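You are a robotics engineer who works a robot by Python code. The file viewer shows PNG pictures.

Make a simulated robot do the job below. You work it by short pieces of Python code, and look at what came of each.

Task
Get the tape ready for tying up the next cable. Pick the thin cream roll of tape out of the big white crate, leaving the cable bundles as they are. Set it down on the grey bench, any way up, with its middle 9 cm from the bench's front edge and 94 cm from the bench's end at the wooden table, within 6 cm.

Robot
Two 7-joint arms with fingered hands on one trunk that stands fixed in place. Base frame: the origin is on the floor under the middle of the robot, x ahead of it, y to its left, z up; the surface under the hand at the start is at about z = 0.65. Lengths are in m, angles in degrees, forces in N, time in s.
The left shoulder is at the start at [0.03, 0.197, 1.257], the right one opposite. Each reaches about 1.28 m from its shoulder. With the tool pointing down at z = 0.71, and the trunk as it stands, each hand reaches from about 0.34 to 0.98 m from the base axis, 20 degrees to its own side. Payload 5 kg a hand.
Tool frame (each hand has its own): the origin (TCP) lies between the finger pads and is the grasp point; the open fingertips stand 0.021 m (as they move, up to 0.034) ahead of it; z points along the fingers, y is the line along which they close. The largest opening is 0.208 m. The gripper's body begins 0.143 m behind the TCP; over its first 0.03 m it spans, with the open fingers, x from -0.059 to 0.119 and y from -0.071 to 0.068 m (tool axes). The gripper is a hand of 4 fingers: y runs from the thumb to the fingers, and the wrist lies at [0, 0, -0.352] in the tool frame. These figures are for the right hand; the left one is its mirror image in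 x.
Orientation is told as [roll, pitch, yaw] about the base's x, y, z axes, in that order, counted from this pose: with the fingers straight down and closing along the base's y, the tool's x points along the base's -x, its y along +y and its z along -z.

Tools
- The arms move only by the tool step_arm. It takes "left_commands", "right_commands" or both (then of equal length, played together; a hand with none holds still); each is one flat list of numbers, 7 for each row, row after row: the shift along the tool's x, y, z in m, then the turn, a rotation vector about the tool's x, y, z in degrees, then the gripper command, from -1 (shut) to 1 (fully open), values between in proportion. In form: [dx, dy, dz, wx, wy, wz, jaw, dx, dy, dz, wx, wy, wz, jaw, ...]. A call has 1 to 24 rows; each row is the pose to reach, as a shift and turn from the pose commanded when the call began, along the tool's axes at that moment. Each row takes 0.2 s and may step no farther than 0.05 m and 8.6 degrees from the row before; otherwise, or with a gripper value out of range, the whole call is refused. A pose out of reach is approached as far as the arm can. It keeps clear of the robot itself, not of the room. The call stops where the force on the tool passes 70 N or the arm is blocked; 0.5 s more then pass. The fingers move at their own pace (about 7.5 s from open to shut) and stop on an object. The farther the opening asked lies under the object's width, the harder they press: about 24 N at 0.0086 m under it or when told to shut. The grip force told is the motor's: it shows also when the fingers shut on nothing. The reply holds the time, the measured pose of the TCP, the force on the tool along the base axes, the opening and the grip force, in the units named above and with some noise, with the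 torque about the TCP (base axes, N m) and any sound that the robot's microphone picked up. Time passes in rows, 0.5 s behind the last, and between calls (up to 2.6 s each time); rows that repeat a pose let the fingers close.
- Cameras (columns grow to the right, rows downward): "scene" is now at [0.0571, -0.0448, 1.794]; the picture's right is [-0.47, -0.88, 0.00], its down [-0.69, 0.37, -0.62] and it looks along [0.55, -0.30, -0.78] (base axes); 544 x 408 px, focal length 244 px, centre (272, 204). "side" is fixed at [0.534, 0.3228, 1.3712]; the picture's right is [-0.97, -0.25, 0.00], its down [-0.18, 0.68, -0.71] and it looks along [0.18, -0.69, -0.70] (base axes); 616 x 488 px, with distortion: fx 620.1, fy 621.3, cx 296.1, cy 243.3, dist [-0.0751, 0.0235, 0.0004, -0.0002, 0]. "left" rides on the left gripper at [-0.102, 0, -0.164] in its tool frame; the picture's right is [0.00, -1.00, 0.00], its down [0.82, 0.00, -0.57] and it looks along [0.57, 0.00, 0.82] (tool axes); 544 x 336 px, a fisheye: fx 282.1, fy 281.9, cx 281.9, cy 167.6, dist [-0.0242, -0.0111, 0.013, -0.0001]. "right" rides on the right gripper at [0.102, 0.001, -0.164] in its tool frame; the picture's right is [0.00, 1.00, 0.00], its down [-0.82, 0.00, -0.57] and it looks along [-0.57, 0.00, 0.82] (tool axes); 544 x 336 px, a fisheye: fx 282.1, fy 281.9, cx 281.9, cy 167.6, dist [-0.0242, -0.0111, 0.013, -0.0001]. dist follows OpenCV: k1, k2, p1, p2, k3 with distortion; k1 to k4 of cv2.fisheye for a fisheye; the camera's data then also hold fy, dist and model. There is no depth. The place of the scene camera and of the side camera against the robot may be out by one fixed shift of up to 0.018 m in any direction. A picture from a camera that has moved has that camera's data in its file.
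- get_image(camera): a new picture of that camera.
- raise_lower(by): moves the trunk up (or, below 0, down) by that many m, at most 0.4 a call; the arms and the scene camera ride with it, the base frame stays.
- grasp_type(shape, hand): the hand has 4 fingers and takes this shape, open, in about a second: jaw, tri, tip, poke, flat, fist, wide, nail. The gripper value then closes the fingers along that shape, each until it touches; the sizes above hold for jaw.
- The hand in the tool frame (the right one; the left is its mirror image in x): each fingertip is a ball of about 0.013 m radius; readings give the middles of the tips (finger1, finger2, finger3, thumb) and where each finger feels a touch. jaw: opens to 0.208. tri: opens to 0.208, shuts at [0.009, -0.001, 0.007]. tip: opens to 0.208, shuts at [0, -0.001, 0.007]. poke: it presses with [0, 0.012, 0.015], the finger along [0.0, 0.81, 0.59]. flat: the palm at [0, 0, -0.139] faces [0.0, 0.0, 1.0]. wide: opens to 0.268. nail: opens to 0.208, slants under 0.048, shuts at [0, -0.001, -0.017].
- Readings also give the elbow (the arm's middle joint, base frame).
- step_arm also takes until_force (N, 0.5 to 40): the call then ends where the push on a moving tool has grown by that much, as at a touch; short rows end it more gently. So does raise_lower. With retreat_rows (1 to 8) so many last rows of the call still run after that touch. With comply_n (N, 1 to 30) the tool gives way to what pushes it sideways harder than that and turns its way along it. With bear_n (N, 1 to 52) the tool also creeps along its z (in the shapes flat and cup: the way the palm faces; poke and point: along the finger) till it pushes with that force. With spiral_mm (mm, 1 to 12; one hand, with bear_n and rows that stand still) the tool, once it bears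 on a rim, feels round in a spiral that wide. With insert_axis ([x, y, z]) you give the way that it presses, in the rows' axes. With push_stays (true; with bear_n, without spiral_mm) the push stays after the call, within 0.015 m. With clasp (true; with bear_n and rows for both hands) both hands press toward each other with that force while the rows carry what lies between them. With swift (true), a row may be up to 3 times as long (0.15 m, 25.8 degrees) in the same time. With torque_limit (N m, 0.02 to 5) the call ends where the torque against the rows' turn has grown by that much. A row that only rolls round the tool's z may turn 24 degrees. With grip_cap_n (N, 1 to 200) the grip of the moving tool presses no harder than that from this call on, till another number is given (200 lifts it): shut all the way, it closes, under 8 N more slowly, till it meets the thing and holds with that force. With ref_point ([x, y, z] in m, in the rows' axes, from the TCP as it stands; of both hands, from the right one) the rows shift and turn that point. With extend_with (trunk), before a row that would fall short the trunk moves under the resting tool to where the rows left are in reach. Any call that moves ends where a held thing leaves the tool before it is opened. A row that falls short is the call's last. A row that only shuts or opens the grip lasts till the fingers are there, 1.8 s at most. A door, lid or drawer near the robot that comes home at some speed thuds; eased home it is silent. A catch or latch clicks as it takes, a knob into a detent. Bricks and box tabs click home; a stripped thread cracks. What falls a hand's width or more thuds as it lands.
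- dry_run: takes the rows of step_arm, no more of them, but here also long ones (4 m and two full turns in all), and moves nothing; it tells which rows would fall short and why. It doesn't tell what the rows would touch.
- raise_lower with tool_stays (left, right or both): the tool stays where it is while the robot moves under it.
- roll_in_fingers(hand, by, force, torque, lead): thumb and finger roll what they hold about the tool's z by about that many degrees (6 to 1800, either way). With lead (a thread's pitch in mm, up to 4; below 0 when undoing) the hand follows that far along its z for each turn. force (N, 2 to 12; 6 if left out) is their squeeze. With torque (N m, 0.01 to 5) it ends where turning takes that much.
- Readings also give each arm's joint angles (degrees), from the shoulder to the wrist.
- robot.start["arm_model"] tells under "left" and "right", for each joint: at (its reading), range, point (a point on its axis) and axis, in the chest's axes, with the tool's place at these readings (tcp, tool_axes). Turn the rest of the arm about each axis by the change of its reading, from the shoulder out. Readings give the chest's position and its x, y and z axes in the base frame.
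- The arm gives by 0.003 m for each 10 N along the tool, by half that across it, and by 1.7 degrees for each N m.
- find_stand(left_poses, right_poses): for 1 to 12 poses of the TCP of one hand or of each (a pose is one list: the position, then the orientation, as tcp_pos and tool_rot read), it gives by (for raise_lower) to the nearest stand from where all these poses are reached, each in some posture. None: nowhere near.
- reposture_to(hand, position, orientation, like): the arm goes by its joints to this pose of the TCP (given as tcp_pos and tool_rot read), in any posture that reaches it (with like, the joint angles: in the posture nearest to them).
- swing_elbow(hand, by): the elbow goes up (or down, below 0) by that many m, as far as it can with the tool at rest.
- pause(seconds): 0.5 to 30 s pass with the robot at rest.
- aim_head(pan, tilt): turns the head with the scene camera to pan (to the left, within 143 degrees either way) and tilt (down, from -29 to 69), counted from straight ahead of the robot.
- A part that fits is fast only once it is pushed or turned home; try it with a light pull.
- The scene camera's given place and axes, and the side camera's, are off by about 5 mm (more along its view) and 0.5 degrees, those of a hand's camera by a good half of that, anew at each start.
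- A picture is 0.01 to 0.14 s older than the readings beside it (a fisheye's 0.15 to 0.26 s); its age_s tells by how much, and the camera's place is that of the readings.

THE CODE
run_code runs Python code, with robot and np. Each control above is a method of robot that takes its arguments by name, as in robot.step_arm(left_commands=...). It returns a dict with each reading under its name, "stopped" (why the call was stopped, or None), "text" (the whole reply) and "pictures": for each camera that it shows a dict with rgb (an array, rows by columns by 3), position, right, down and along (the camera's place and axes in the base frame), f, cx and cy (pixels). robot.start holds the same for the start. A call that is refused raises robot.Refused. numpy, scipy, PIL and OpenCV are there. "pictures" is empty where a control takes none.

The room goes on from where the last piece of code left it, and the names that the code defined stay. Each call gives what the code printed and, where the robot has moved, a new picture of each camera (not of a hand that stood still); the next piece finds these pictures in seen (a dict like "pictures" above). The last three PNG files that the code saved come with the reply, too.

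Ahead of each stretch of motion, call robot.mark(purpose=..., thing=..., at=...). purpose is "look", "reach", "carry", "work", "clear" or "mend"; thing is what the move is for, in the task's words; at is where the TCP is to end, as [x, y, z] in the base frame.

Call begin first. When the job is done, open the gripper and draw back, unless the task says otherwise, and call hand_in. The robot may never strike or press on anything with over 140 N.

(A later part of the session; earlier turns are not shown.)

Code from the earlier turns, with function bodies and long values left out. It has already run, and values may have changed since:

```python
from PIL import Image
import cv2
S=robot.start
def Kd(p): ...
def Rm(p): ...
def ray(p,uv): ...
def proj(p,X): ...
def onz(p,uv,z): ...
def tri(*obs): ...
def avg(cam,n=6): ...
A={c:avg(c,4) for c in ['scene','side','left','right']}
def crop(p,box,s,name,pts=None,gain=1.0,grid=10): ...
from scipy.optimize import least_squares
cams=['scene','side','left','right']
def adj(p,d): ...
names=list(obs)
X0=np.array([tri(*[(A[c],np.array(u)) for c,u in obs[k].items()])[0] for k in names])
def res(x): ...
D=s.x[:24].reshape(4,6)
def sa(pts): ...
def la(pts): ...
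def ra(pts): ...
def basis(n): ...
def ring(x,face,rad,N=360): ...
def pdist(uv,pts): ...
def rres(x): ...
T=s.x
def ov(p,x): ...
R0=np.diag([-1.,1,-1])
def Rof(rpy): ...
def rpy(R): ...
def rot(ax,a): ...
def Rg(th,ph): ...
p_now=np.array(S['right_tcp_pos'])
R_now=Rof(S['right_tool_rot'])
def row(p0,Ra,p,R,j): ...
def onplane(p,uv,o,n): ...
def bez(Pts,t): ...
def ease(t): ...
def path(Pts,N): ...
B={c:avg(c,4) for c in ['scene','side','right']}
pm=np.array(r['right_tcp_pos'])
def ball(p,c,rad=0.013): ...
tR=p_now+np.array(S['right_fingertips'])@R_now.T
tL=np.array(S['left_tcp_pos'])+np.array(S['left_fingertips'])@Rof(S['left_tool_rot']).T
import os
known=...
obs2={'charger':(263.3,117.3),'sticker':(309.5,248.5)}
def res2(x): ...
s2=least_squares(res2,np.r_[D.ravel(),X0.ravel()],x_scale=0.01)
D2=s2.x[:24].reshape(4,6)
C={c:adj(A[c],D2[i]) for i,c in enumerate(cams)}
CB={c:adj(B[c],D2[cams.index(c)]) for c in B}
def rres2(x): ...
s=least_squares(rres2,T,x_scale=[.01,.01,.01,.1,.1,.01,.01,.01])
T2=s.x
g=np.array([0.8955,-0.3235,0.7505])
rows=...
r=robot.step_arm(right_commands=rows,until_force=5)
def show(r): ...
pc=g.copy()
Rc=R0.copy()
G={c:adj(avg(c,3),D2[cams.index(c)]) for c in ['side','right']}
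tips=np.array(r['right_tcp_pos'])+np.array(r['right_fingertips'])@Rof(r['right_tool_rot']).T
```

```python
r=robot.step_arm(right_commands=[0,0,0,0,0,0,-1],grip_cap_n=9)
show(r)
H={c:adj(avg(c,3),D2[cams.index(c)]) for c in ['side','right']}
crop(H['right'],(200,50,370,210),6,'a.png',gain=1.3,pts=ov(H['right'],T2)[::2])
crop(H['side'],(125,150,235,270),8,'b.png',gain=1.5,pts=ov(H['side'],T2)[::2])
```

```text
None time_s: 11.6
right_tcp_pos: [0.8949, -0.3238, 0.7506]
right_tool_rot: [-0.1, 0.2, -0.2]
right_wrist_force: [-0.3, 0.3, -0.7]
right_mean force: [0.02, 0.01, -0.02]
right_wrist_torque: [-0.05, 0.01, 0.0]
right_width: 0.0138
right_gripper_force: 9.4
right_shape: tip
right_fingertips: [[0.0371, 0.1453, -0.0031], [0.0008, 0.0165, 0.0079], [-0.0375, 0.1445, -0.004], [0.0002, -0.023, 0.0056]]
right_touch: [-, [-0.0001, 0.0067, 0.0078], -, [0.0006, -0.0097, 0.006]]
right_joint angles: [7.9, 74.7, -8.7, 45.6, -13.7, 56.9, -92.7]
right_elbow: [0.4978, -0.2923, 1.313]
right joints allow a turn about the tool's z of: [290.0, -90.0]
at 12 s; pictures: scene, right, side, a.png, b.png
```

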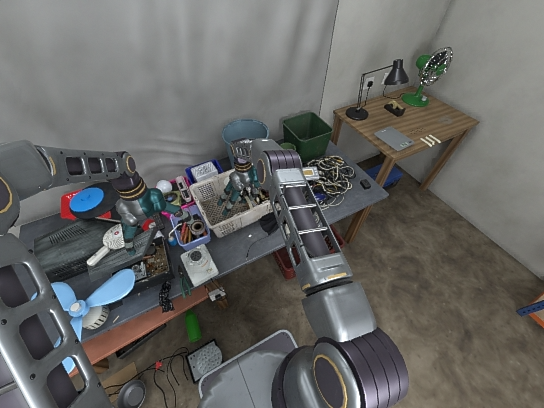

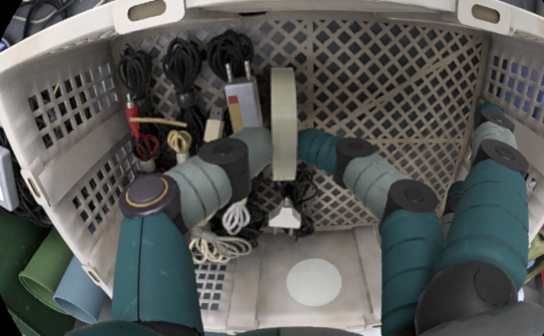

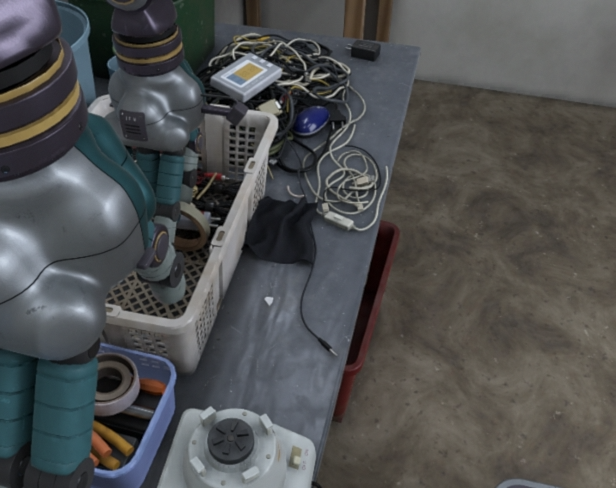

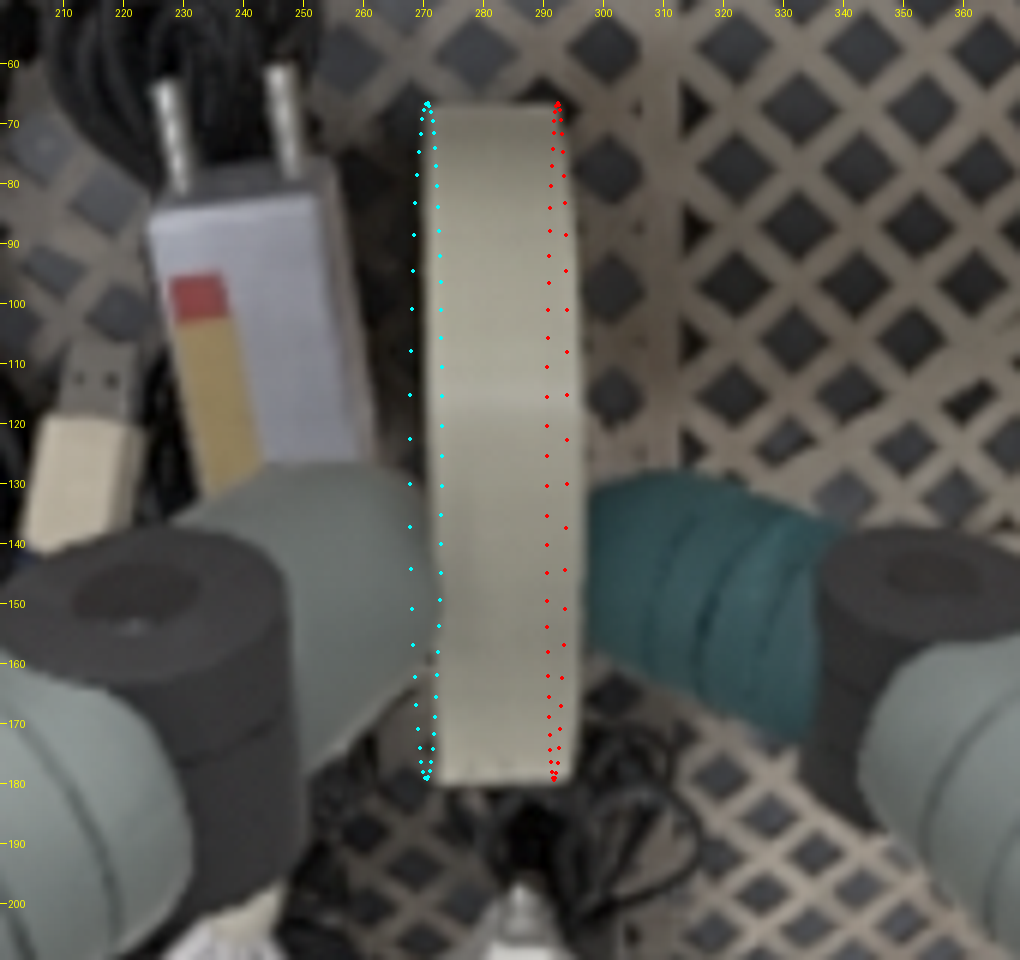

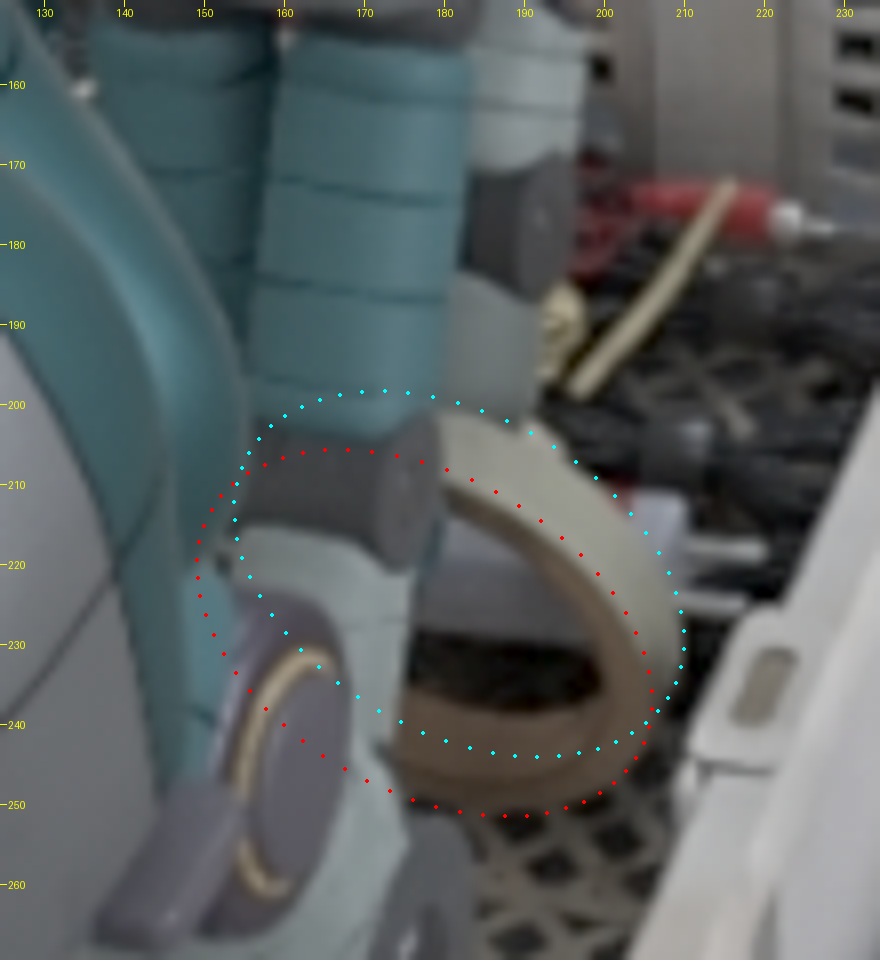

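```python
pm=np.array(r['right_tcp_pos']);Rmm=Rof(r['right_tool_rot'])
for nm,uv,xo in[('thumb disc1',(132,195),.017),('thumb disc2',(207,152),.015),('outer',(105,205),.01),('outer',(108,225),.01),('outer',(108,300),.01),('idle pip',(503,154),.05),('idle dip',(504,119),.05)]:
    X=onplane(G['right'],[uv],pm+xo*Rmm[:,0],Rmm[:,0])[0];print(nm,Rmm.T@(X-pm))
rim=onz(C['side'],[(192,322),(277,120)],0.797);print(rim)
cab=onz(C['side'],[(336,354.5),(318,338),(305,325),(300.5,308),(304,290)],0.652);print(cab)
print(onz(C['side'],[(400,140),(363,280),(345,360),(332,410)],0.65))
crop(G['right'],(60,0,544,336),2,'a.png',gain=1.3,grid=20)
crop(C['side'],(170,100,290,340),4,'b.png',gain=1.1,grid=20,pts=[('red',proj(C['side'],np.linspace(rim[0],rim[1],30)))])
```

```text
thumb disc1 [ 0.017  -0.078  -0.0679]
thumb disc2 [ 0.015  -0.0464 -0.024 ]
outer [ 0.01   -0.0988 -0.0695]
outer [ 0.01   -0.0889 -0.084 ]
outer [ 0.01  -0.07  -0.125]
idle pip [ 0.05    0.1025 -0.079 ]
idle dip [ 0.05    0.1421 -0.0354]
[[ 0.7682 -0.0832  0.797 ]
 [ 0.7876 -0.5106  0.797 ]]
[[ 0.6119 -0.1833  0.652 ]
 [ 0.6427 -0.2046  0.652 ]
 [ 0.6662 -0.2225  0.652 ]
 [ 0.6804 -0.2516  0.652 ]
 [ 0.684  -0.2872  0.652 ]]
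[[ 0.5959 -0.7197  0.65  ]
 [ 0.6008 -0.3321  0.65  ]
 [ 0.5981 -0.1789  0.65  ]
 [ 0.5988 -0.0981  0.65  ]]
at 12 s; pictures: a.png, b.png
```

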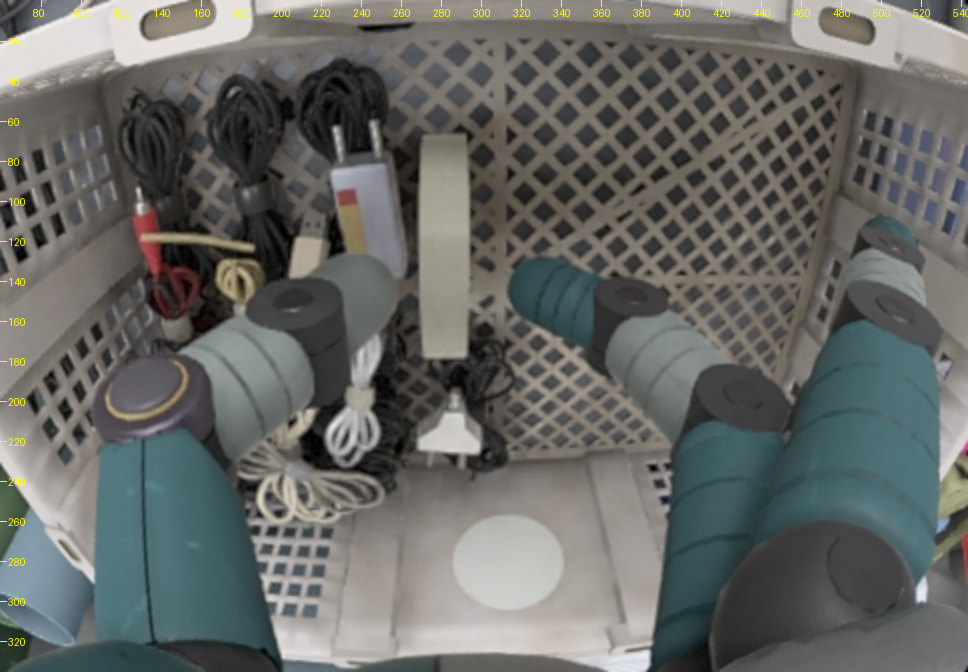

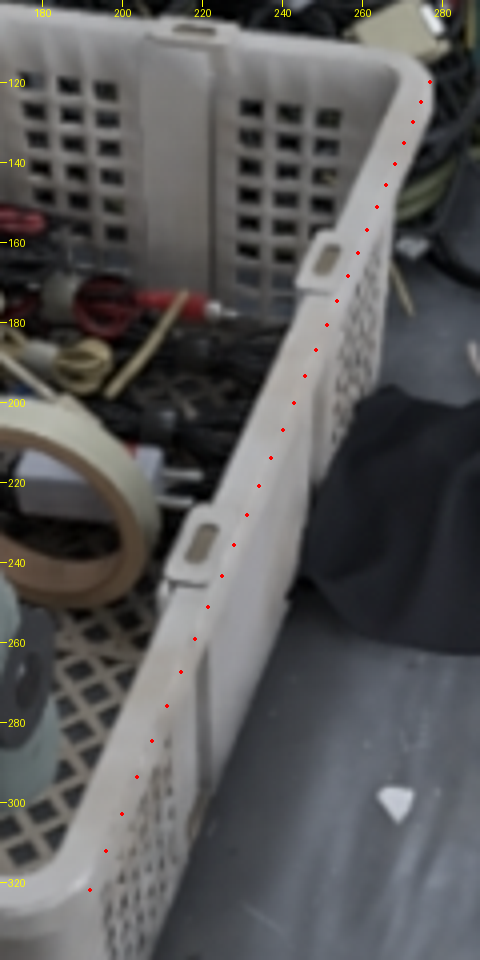

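```python
pre=np.array([0.674,-0.183,0.775]);YAW=50
Pts=[pc,[pc[0],pc[1]+0.002,0.93],[pc[0],pc[1],0.99],[pre[0],pre[1],0.99],[pre[0]-0.005,pre[1],0.93],pre]
Q=path(Pts,24);rows=[]
for q in Q:
    f=np.clip((pc[0]-q[0])/(pc[0]-pre[0]),0,1);R=Rof([0,0,YAW*f]);rows+=row(pc,Rc,q,R,-1)
    t=np.linspace(0,2*np.pi,60)[:,None];rg=q+[0,0,-0.049]+0.0475*(np.cos(t)*R[:,0]+np.sin(t)*R[:,2])
    def dr(P):
        x0=0.7682+(-0.0832-P[:,1])*0.0454
        return np.hypot(np.maximum(0,np.maximum(x0-P[:,0],P[:,0]-x0-0.02)),np.maximum(0,P[:,2]-0.8)).min()
    print(q,round(YAW*f,1),round(dr(rg)-0.009,3),round(dr((q+R@[0,-0.072,-0.068])[None])-0.025,3))
print(robot.dry_run(right_commands=rows)['text'])
```

```text
[ 0.8955 -0.3235  0.7533] 0.0 0.04 0.071
[ 0.8955 -0.3234  0.7612] 0.0 0.04 0.073
[ 0.8955 -0.3232  0.7739] 0.0 0.04 0.077
[ 0.8953 -0.323   0.7908] 0.1 0.04 0.085
[ 0.8947 -0.3224  0.8115] 0.2 0.039 0.097
[ 0.893  -0.3212  0.8354] 0.6 0.037 0.113
[ 0.8893 -0.3188  0.8618] 1.4 0.035 0.132
[ 0.8815 -0.3138  0.8895] 3.2 0.036 0.153
[ 0.8676 -0.3051  0.9158] 6.3 0.04 0.173
[ 0.8468 -0.2921  0.9369] 11.0 0.044 0.188
[ 0.8209 -0.276   0.9505] 16.8 0.048 0.197
[ 0.7927 -0.2584  0.9566] 23.2 0.051 0.201
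[ 0.7639 -0.2405  0.9558] 29.7 0.051 0.199
[ 0.7364 -0.2233  0.9481] 35.9 0.051 0.191
[ 0.7119 -0.2081  0.9332] 41.4 0.052 0.177
[ 0.6932 -0.1964  0.9115] 45.7 0.053 0.157
[ 0.6817 -0.1892  0.8857] 48.3 0.054 0.134
[ 0.676  -0.1855  0.8598] 49.5 0.056 0.11
[ 0.6738 -0.1838  0.836 ] 50.0 0.058 0.089
[ 0.6732 -0.1832  0.8153] 50.0 0.058 0.07
[ 0.6734 -0.183   0.7984] 50.0 0.058 0.056
[ 0.6737 -0.183   0.7857] 50.0 0.058 0.046
[ 0.6739 -0.183   0.7778] 50.0 0.058 0.04
[ 0.674 -0.183  0.775] 50.0 0.058 0.038
every row is in reach
right fingertips at the last pose, as now bent (base frame): [[0.54, -0.12, 0.778], [0.661, -0.173, 0.767], [0.588, -0.063, 0.778], [0.692, -0.199, 0.77]]
at 12 s; pictures: scene, side
```

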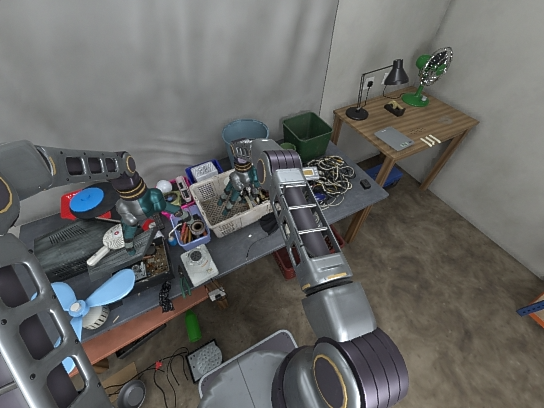

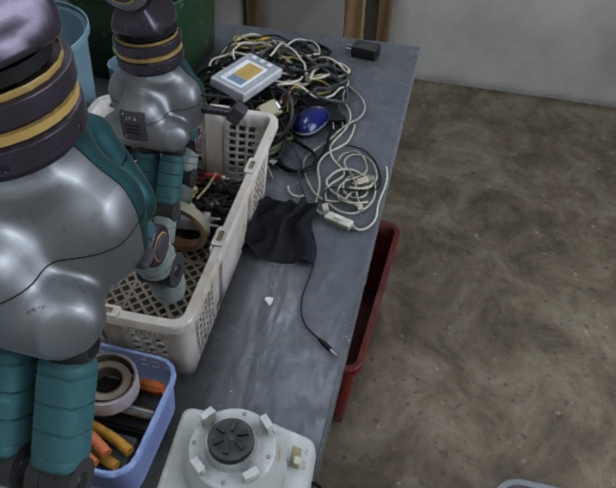

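```python
robot.mark(purpose='carry',thing='thin cream roll of tape',at=[0.674,-0.183,0.746])
r=robot.step_arm(right_commands=rows);show(r)
pc=pre.copy();Rc=Rof([0,0,YAW])
J={c:adj(avg(c,3),D2[cams.index(c)]) for c in ['side','right','left']}
pm=np.array(r['right_tcp_pos']);Rmm=Rof(r['right_tool_rot'])
T3=T2.copy();T3[:3]=pm+Rmm@[-0.001,-0.0005,0.049];T3[3]=-np.radians(YAW);T3[4]=0
crop(J['right'],(200,50,370,210),6,'a.png',gain=1.3,pts=ov(J['right'],T3)[::2])
crop(J['side'],(220,220,340,340),8,'b.png',gain=1.3,pts=ov(J['side'],T3)[::2])
crop(J['left'],(410,70,510,160),9,'c.png',gain=1.5,pts=ov(J['left'],T3)[::2])
```

```text
None time_s: 16.8
right_tcp_pos: [0.6746, -0.1841, 0.7745]
right_tool_rot: [0.1, 0.3, 50.0]
right_wrist_force: [0.9, -0.7, -0.6]
right_wrist_torque: [0.02, -0.01, 0.01]
right_width: 0.0136
right_gripper_force: 8.5
right_shape: tip
right_fingertips: [[0.0364, 0.1354, 0.0015], [0.0008, 0.0165, 0.0079], [-0.037, 0.135, 0.0019], [0.0002, -0.023, 0.0056]]
right_touch: [-, [-0.0005, 0.0072, 0.0081], -, [0.0002, -0.01, 0.0056]]
right_joint angles: [-3.0, 53.1, -7.4, 100.9, -30.5, 29.1, -114.3]
right_elbow: [0.4352, -0.2702, 1.5002]
right joints allow a turn about the tool's z of: [360.0, -80.0]
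at 17 s; pictures: scene, right, side, a.png, b.png, c.png
```

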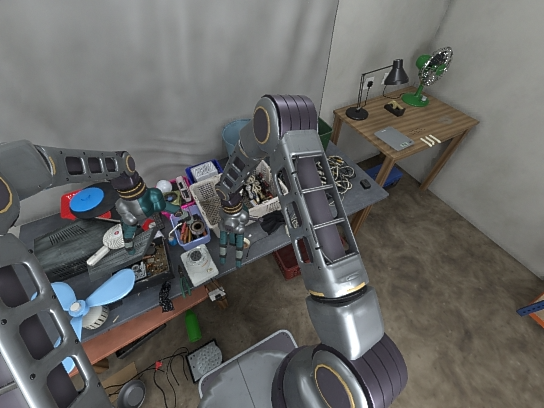

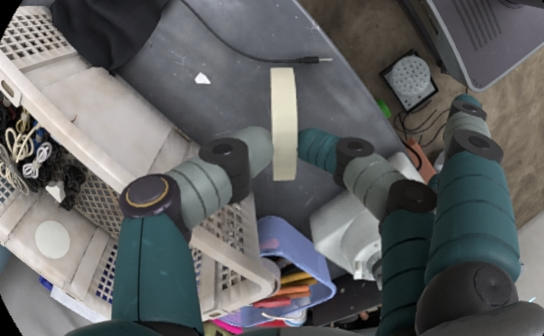

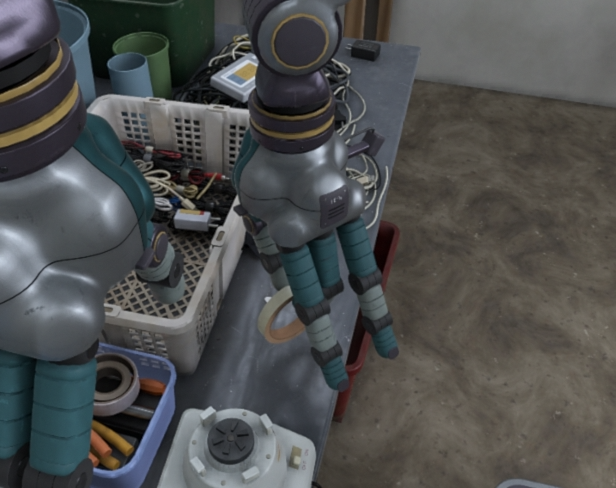

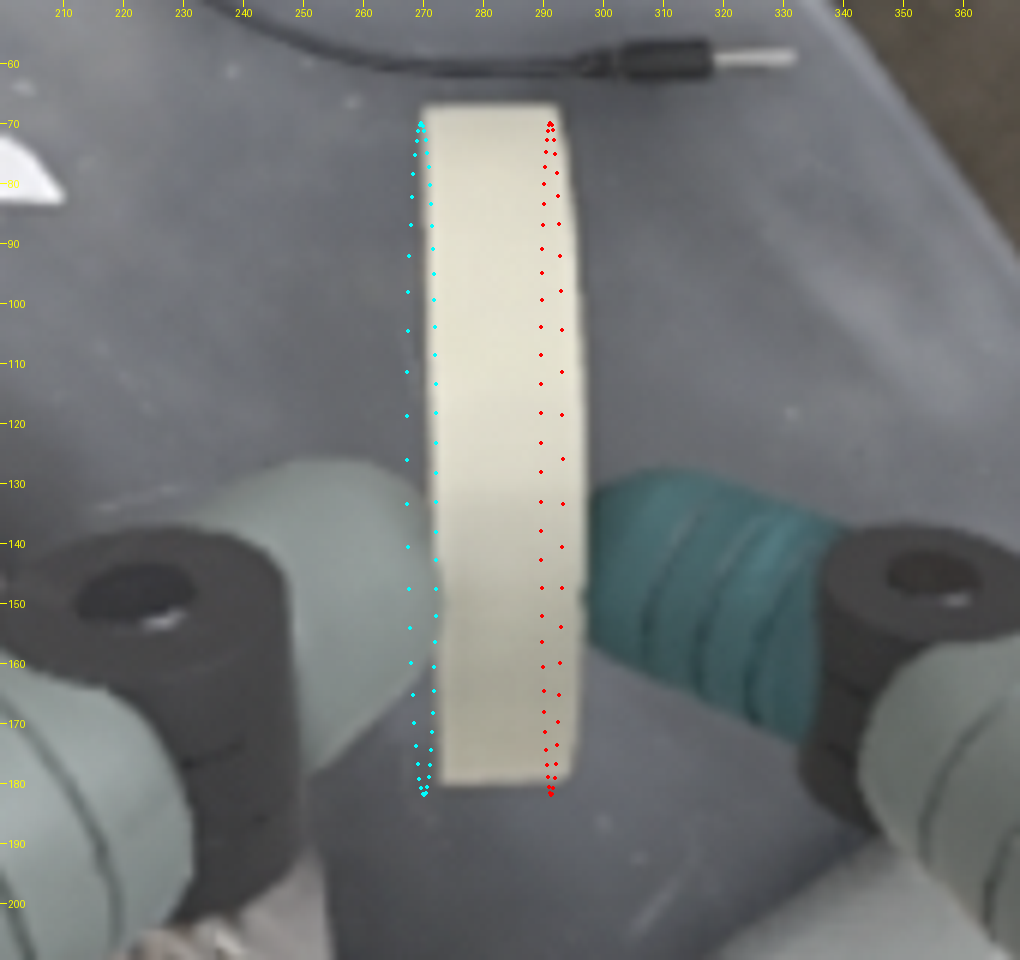

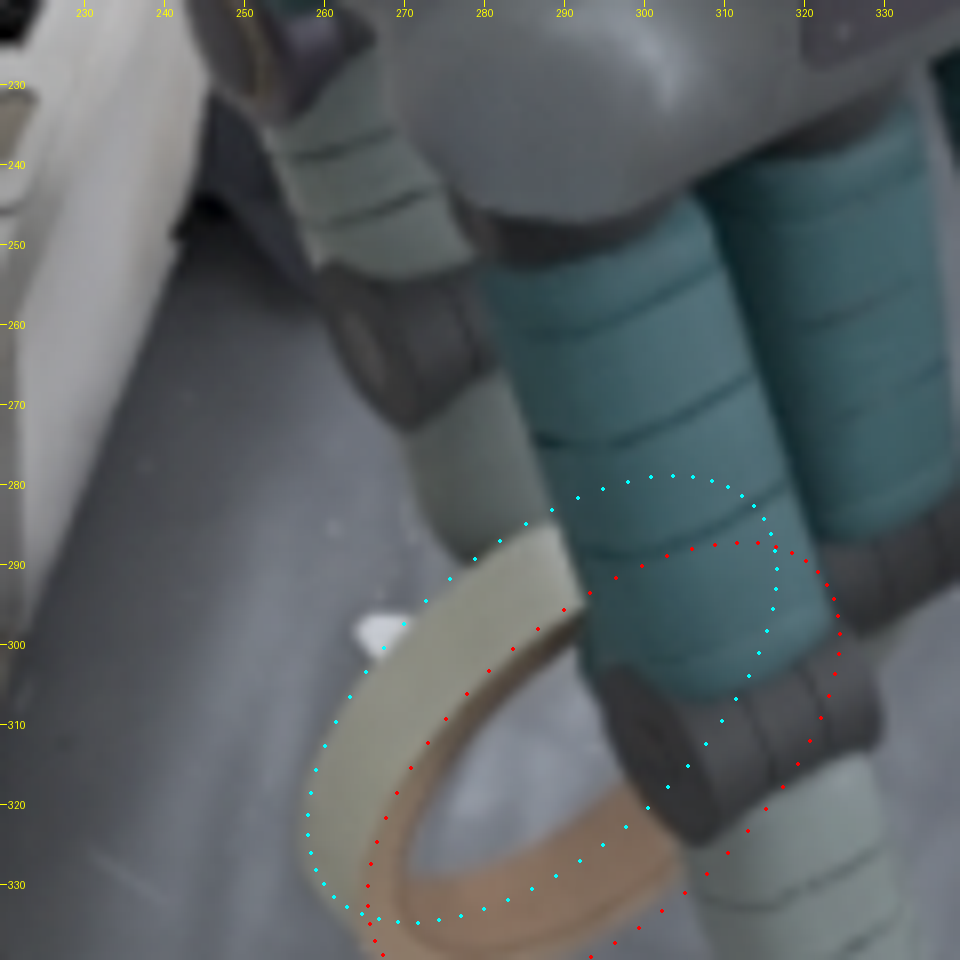

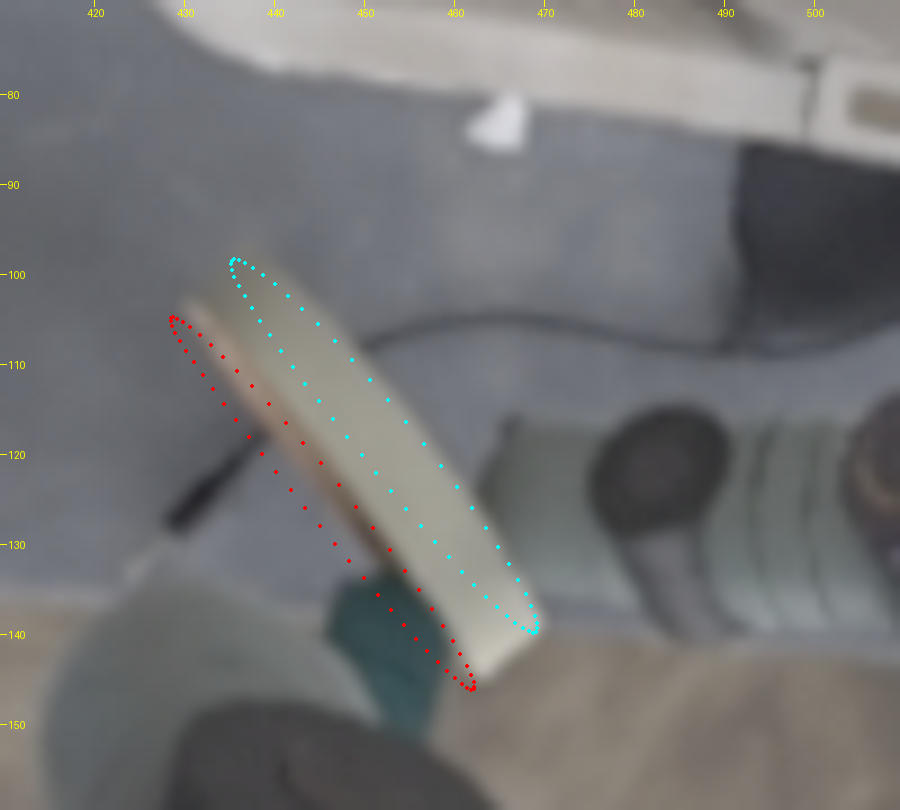

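```python
rows=[]
dz=[0.004,0.009,0.014,0.018,0.021,0.023,0.0245]+list(0.0245+0.0008*np.arange(1,13))
for i,d in enumerate(dz): rows+=[0,0,float(d),-1.6*min(1,(i+1)/4),0,0,-1]
r=robot.step_arm(right_commands=rows,until_force=2);show(r)
K={c:adj(avg(c,3),D2[cams.index(c)]) for c in ['side','right','left']}
pm=np.array(r['right_tcp_pos']);Rmm=Rof(r['right_tool_rot'])
T3[:3]=pm+Rmm@[0.001,0.0005,0.049]
print(T3)
crop(K['right'],(200,50,370,210),6,'a.png',gain=1.3,pts=ov(K['right'],T3)[::2])
crop(K['side'],(220,240,340,360),8,'b.png',gain=1.3,pts=ov(K['side'],T3)[::2])
crop(K['left'],(410,70,510,160),9,'c.png',gain=1.5,pts=ov(K['left'],T3)[::2])
```

```text
stopped in row 17 (right hand): the force on the tool changed by as much as was asked; the commanded pose now lies on the row's line, as far along as the tool got time_s: 20.7
right_tcp_pos: [0.6747, -0.1824, 0.7451]
right_tool_rot: [1.8, 0.4, 50.0]
right_wrist_force: [0.2, 0.5, -0.4]
right_wrist_torque: [-0.02, 0.0, -0.01]
right_width: 0.0138
right_gripper_force: 8.9
right_shape: tip
right_fingertips: [[0.0364, 0.1354, 0.0015], [0.0008, 0.0165, 0.0079], [-0.037, 0.135, 0.0019], [0.0002, -0.023, 0.0056]]
right_touch: [-, [-0.0005, 0.0066, 0.0086], -, [-0.0003, -0.0103, 0.0063]]
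right_joint angles: [-0.7, 56.2, -6.2, 98.5, -30.2, 29.3, -115.5]
right_elbow: [0.4516, -0.2756, 1.4719]
right joints allow a turn about the tool's z of: [360.0, -80.0]
stopped in row 17 (right hand): the force on the tool changed by as much as was asked; the commanded pose now lies on the row's line, as far along as the tool got
[ 0.6723 -0.1821  0.6961 -0.8727  0.      0.0476  0.0378  0.0177]
at 21 s; pictures: scene, right, side, a.png, b.png, c.png
```

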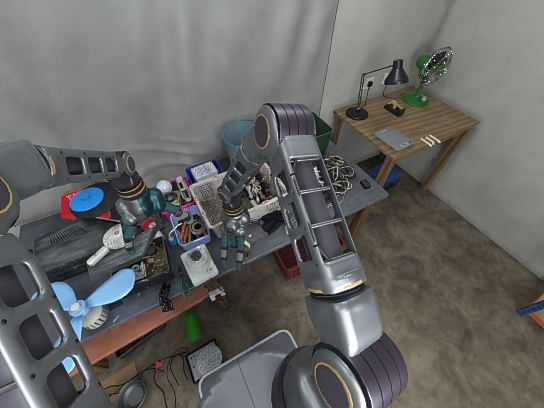

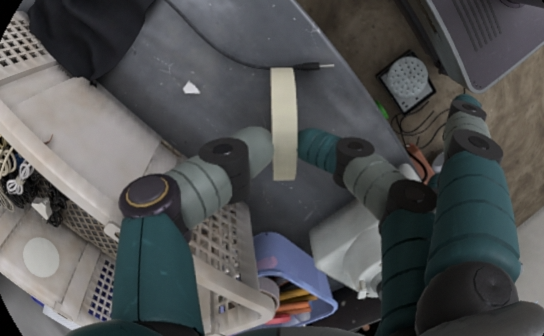

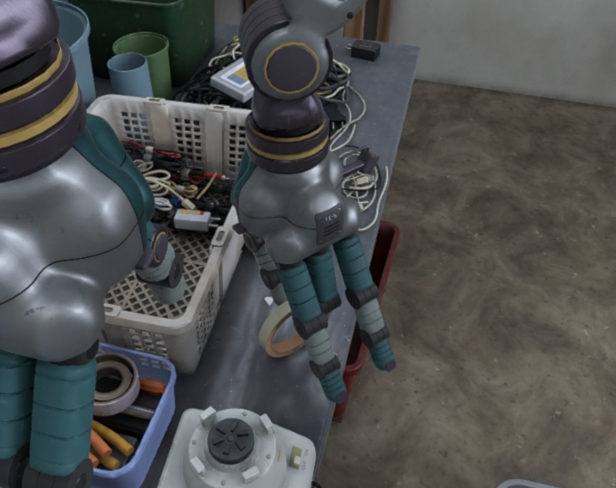

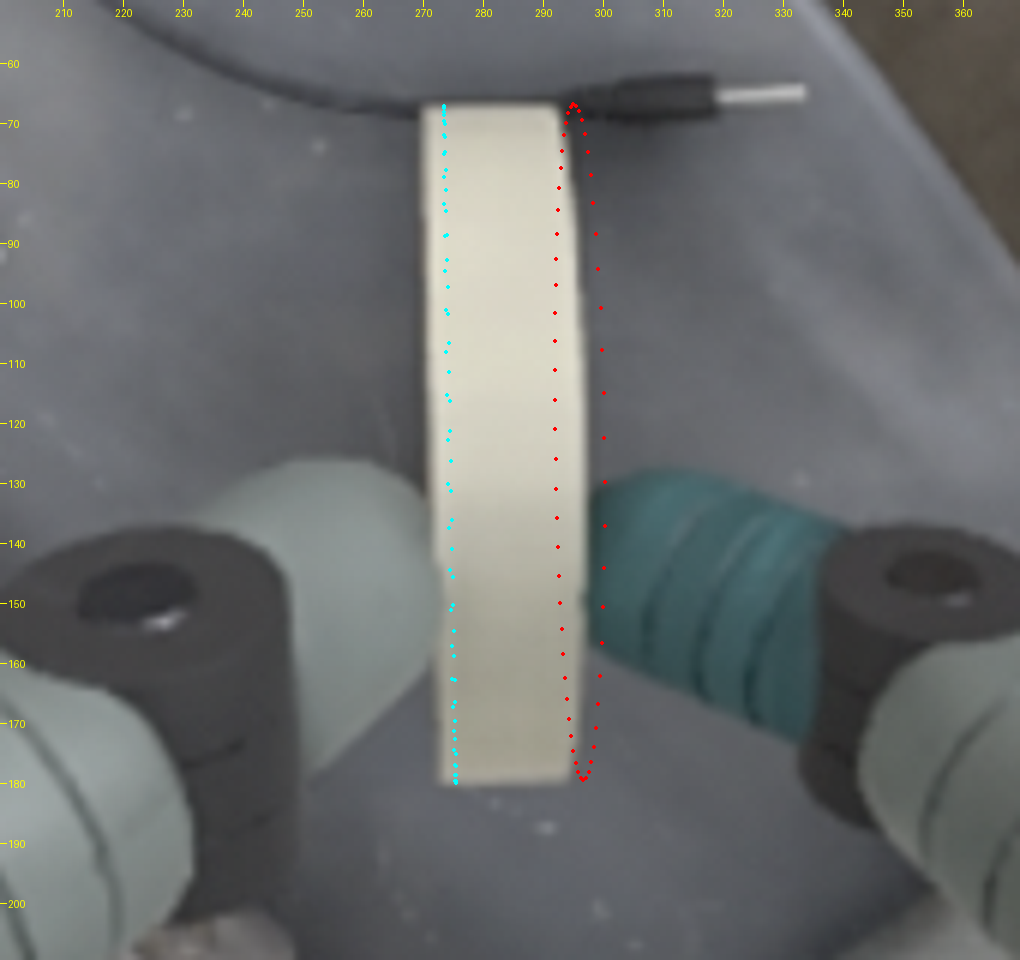

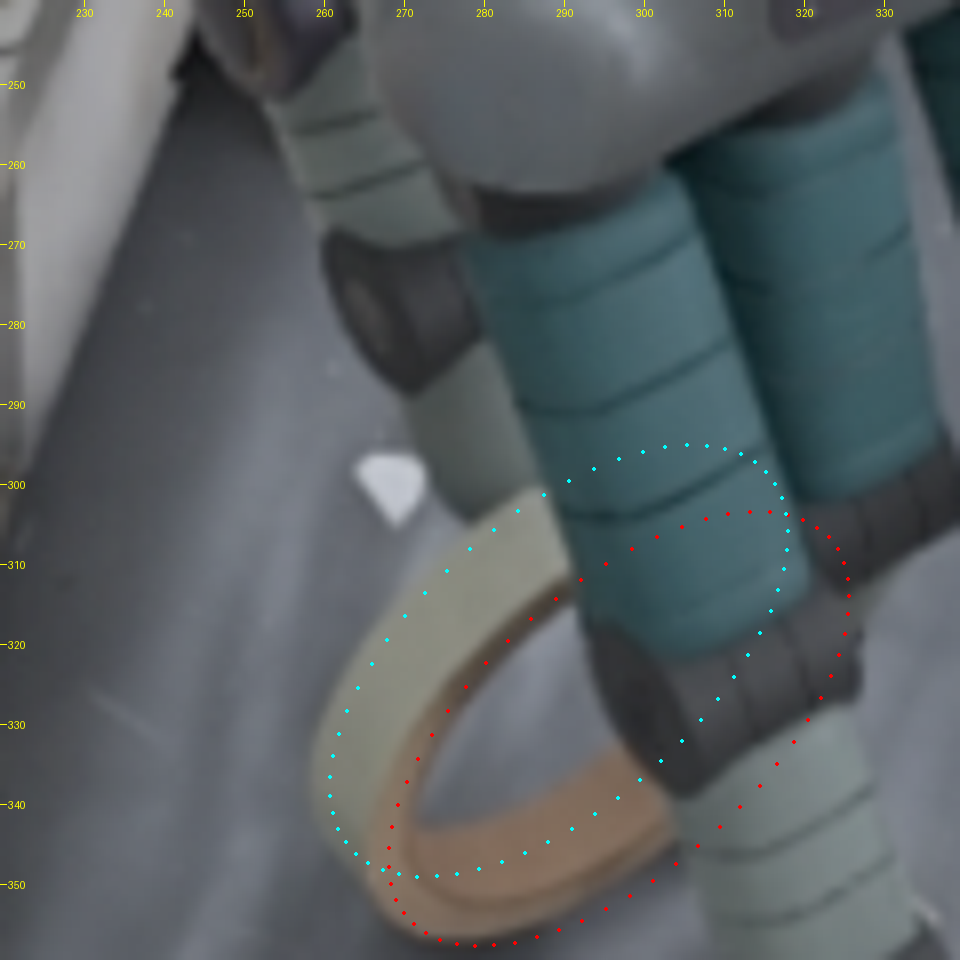

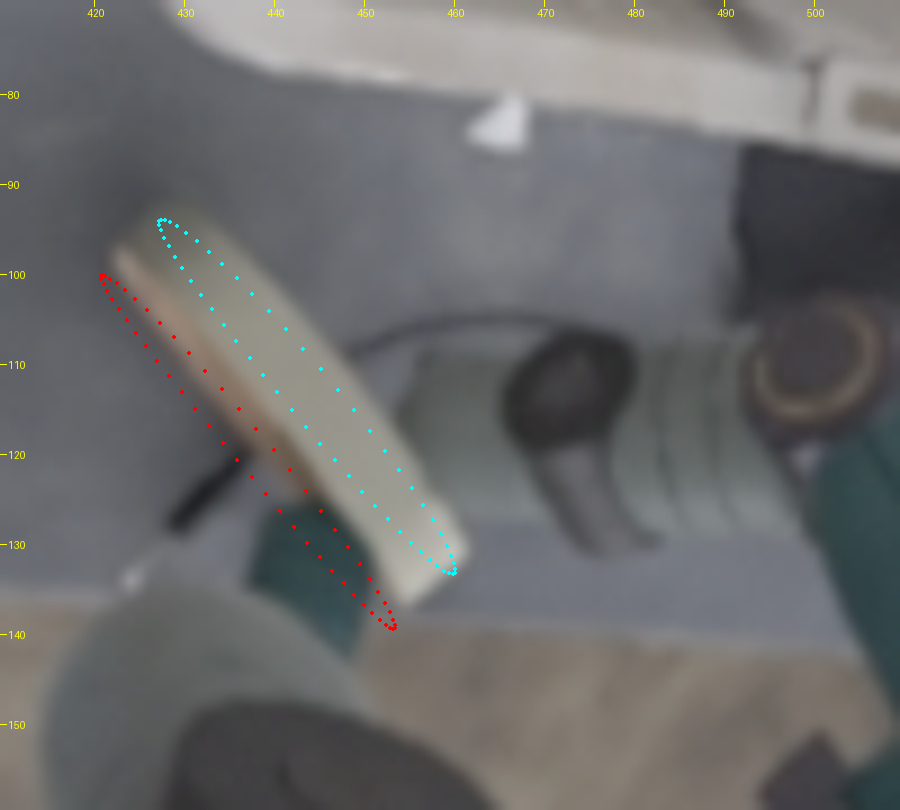

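```python
robot.mark(purpose='clear',thing='thin cream roll of tape',at=[0.66,-0.26,0.90])
rows=[]
for j in(-0.8,-0.6): rows+=[0,0,0,0,0,0,j]
r=robot.step_arm(right_commands=rows);show(r)
L={c:adj(avg(c,2),D2[cams.index(c)]) for c in ['side','right','left']}
crop(L['right'],(200,50,370,210),5,'a.png',gain=1.3,pts=ov(L['right'],T3)[::2])
crop(L['left'],(410,70,510,160),8,'c.png',gain=1.5,pts=ov(L['left'],T3)[::2])
```

```text
None time_s: 23.4
right_tcp_pos: [0.6746, -0.1831, 0.745]
right_tool_rot: [1.7, 0.4, 50.0]
right_wrist_force: [-0.2, 0.1, 0.3]
right_mean force: [0.23, -0.15, 0.14]
right_wrist_torque: [-0.01, -0.07, 0.01]
right_width: 0.0414
right_gripper_force: 0.0
right_shape: tip
right_fingertips: [[0.0372, 0.1581, -0.0139], [-0.0004, 0.033, 0.0088], [-0.0374, 0.1589, -0.0151], [-0.0001, -0.0357, 0.0048]]
right_joint angles: [-0.6, 56.2, -6.2, 98.5, -30.3, 29.2, -115.6]
right_elbow: [0.4516, -0.2756, 1.4719]
right joints allow a turn about the tool's z of: [360.0, -80.0]
at 23 s; pictures: scene, right, side, a.png, c.png
```

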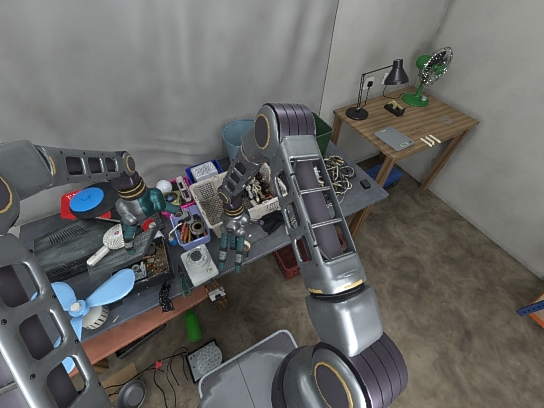

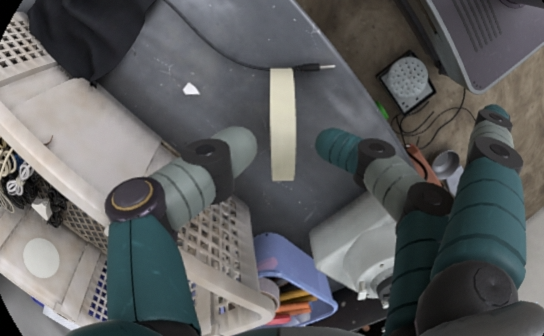

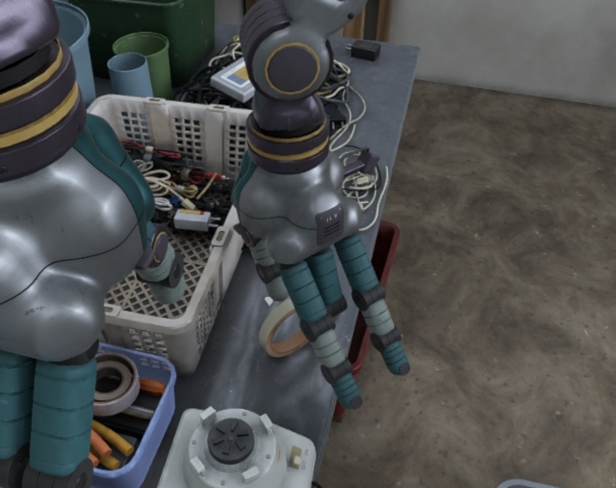

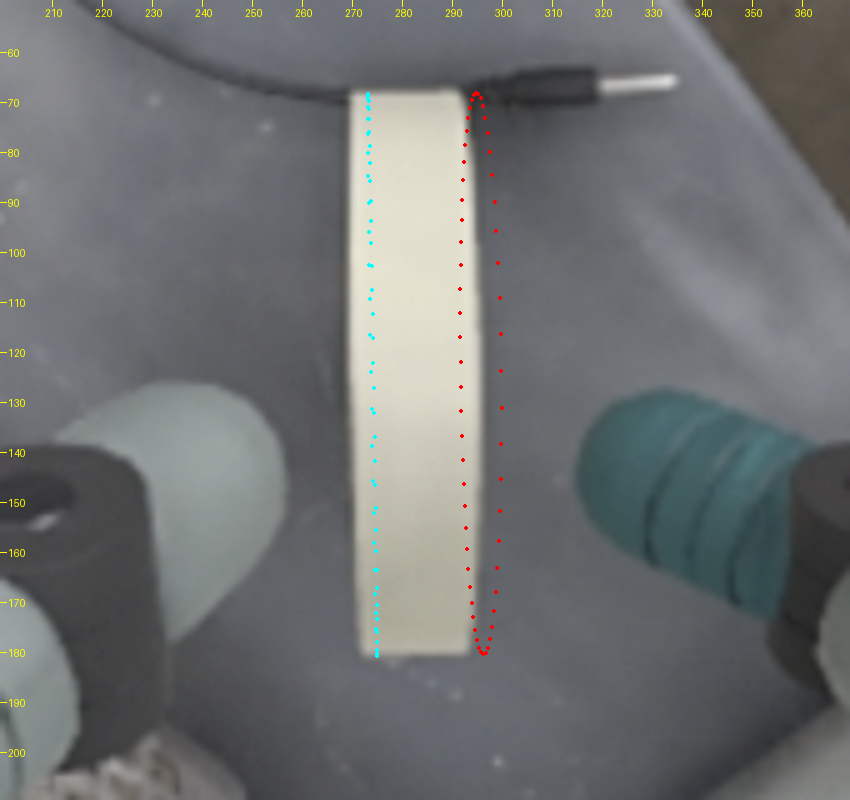

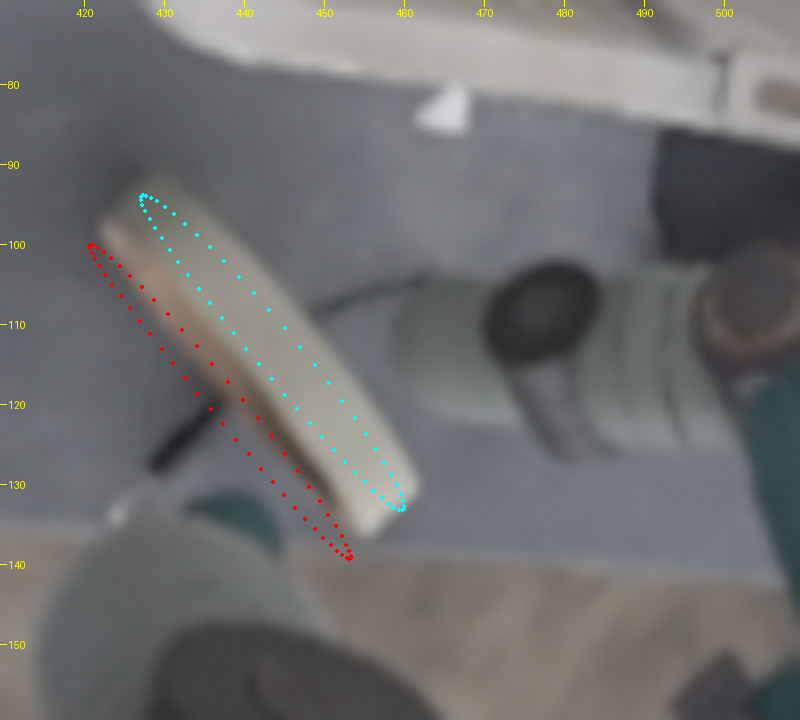

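```python
pc=np.array(r['right_tcp_pos']);Rc=Rof(r['right_tool_rot']);rows=[]
for q in path([pc,pc+[0,0,0.08],pc+[-0.005,-0.01,0.14],[0.66,-0.26,0.90]],14): rows+=row(pc,Rc,q,Rc,-0.6 if q[2]<0.83 else 1)
r=robot.step_arm(right_commands=rows);show(r)
M={c:adj(avg(c,3),D2[cams.index(c)]) for c in ['side','right','left']}
crop(M['side'],(240,280,350,380),9,'a.png',gain=1.3,pts=ov(M['side'],T3)[::2])
crop(M['left'],(410,70,510,160),8,'c.png',gain=1.5,pts=ov(M['left'],T3)[::2])
```

```text
None time_s: 26.6
right_tcp_pos: [0.6591, -0.2614, 0.8987]
right_tool_rot: [1.7, 0.3, 49.9]
right_wrist_force: [-0.2, 0.0, -0.2]
right_wrist_torque: [-0.03, 0.0, 0.01]
right_width: 0.2069
right_gripper_force: 0.0
right_shape: tip
right_fingertips: [[0.0374, 0.1592, -0.0163], [0.0005, 0.1175, 0.0083], [-0.0374, 0.1589, -0.0151], [-0.0003, -0.1178, 0.0056]]
right_joint angles: [3.7, 38.6, -2.9, 103.8, -27.6, 40.3, -124.0]
right_elbow: [0.3617, -0.3377, 1.573]
right joints allow a turn about the tool's z of: [360.0, -70.0]
at 27 s; pictures: scene, right, side, a.png, c.png
```

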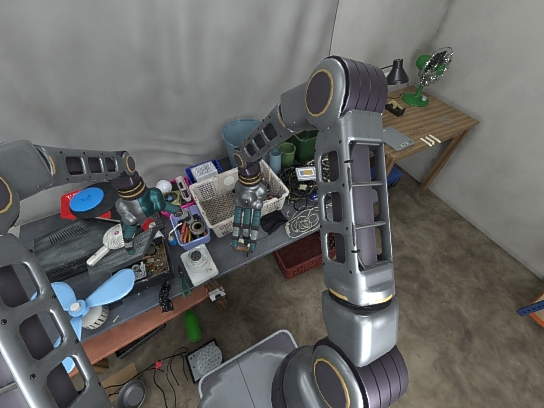

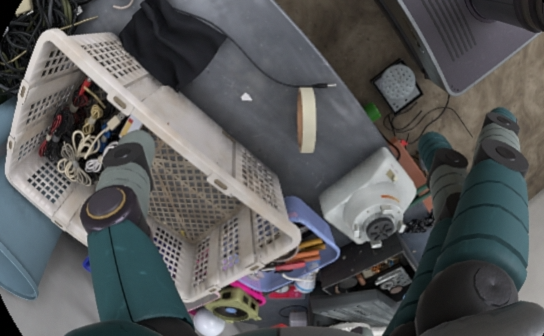

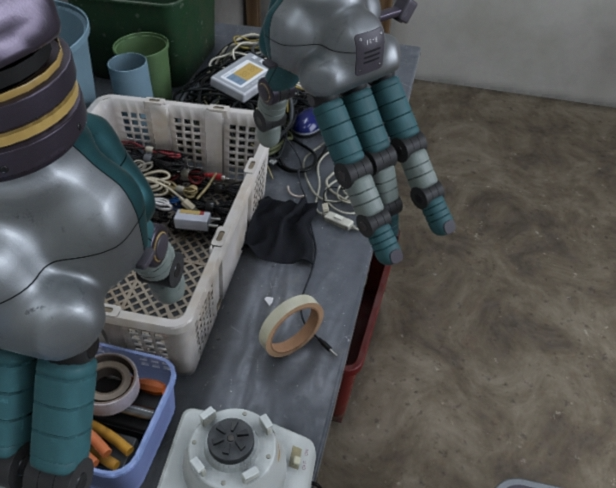

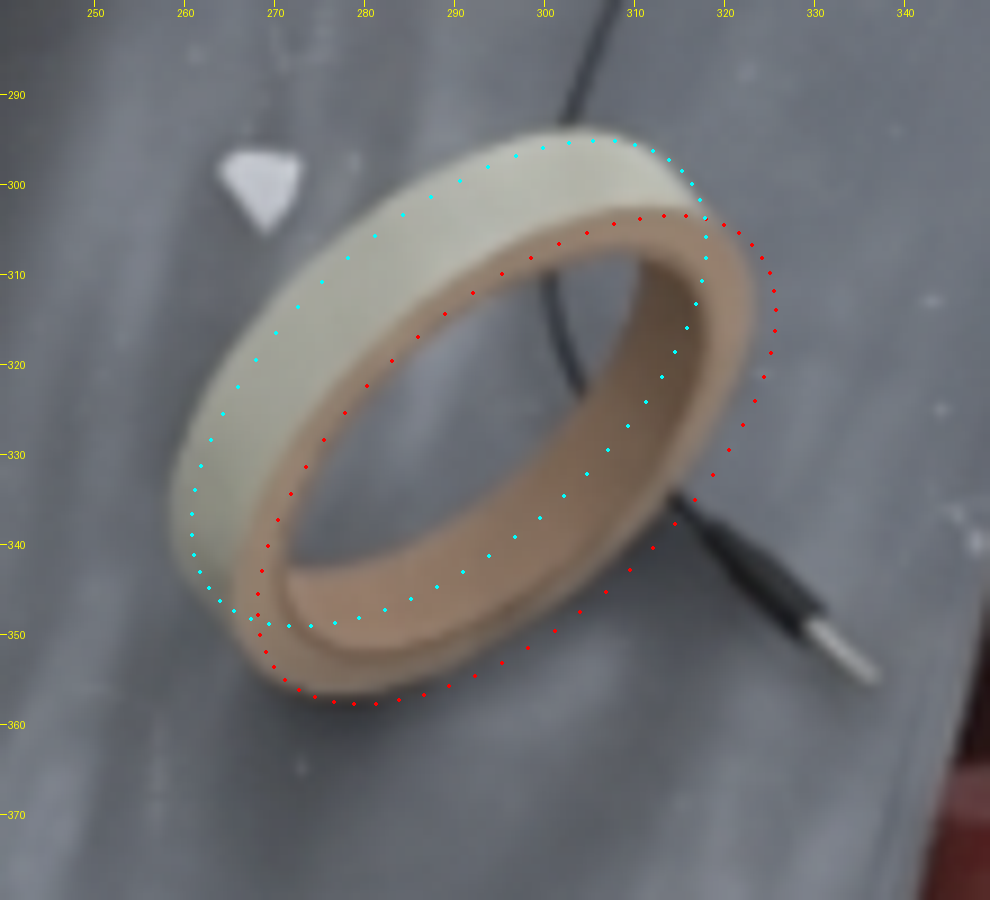

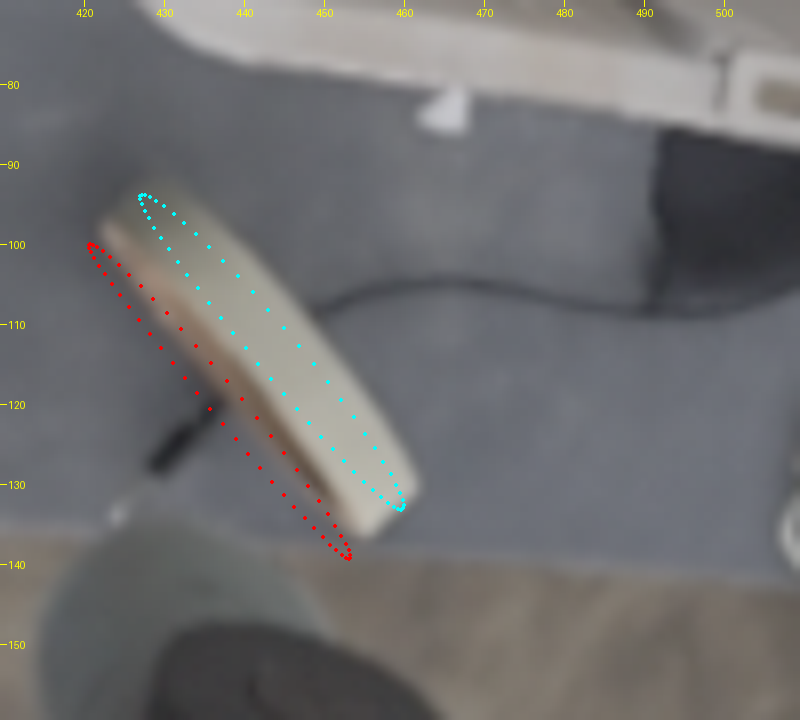

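```python
r=robot.pause(seconds=3)
N={c:adj(avg(c,3),D2[cams.index(c)]) for c in ['side','right','left']}
gr=lambda p,b:cv2.cvtColor(p['rgb'][b[1]:b[3],b[0]:b[2]],cv2.COLOR_RGB2GRAY).astype(np.float32)
print('creep px',cv2.phaseCorrelate(gr(M['side'],(250,285,330,365)),gr(N['side'],(250,285,330,365))))
X,e=tri((N['side'],np.array((290.8,325))),(N['left'],np.array((442,114))),(N['right'],np.array((306.5,120))));print(X,e,'front',X[0]-0.599,'end',X[1]+1.131)
im=np.hstack([A['side']['rgb'][80:380,80:350],N['side']['rgb'][80:380,80:350]]);Image.fromarray(im).resize((1350,750),Image.BICUBIC).save('a.png')
```

```text
creep px ((-0.04512121396556523, 0.016066975092314806), 0.9931261585652829)
[ 0.6758 -0.1837  0.696 ] [array([0.7, 0.5]), array([-0.4,  0.9]), array([-1.9,  0.7])] front 0.07682679728995612 end 0.9472857132447133
at 30 s; pictures: scene, side, a.png
```

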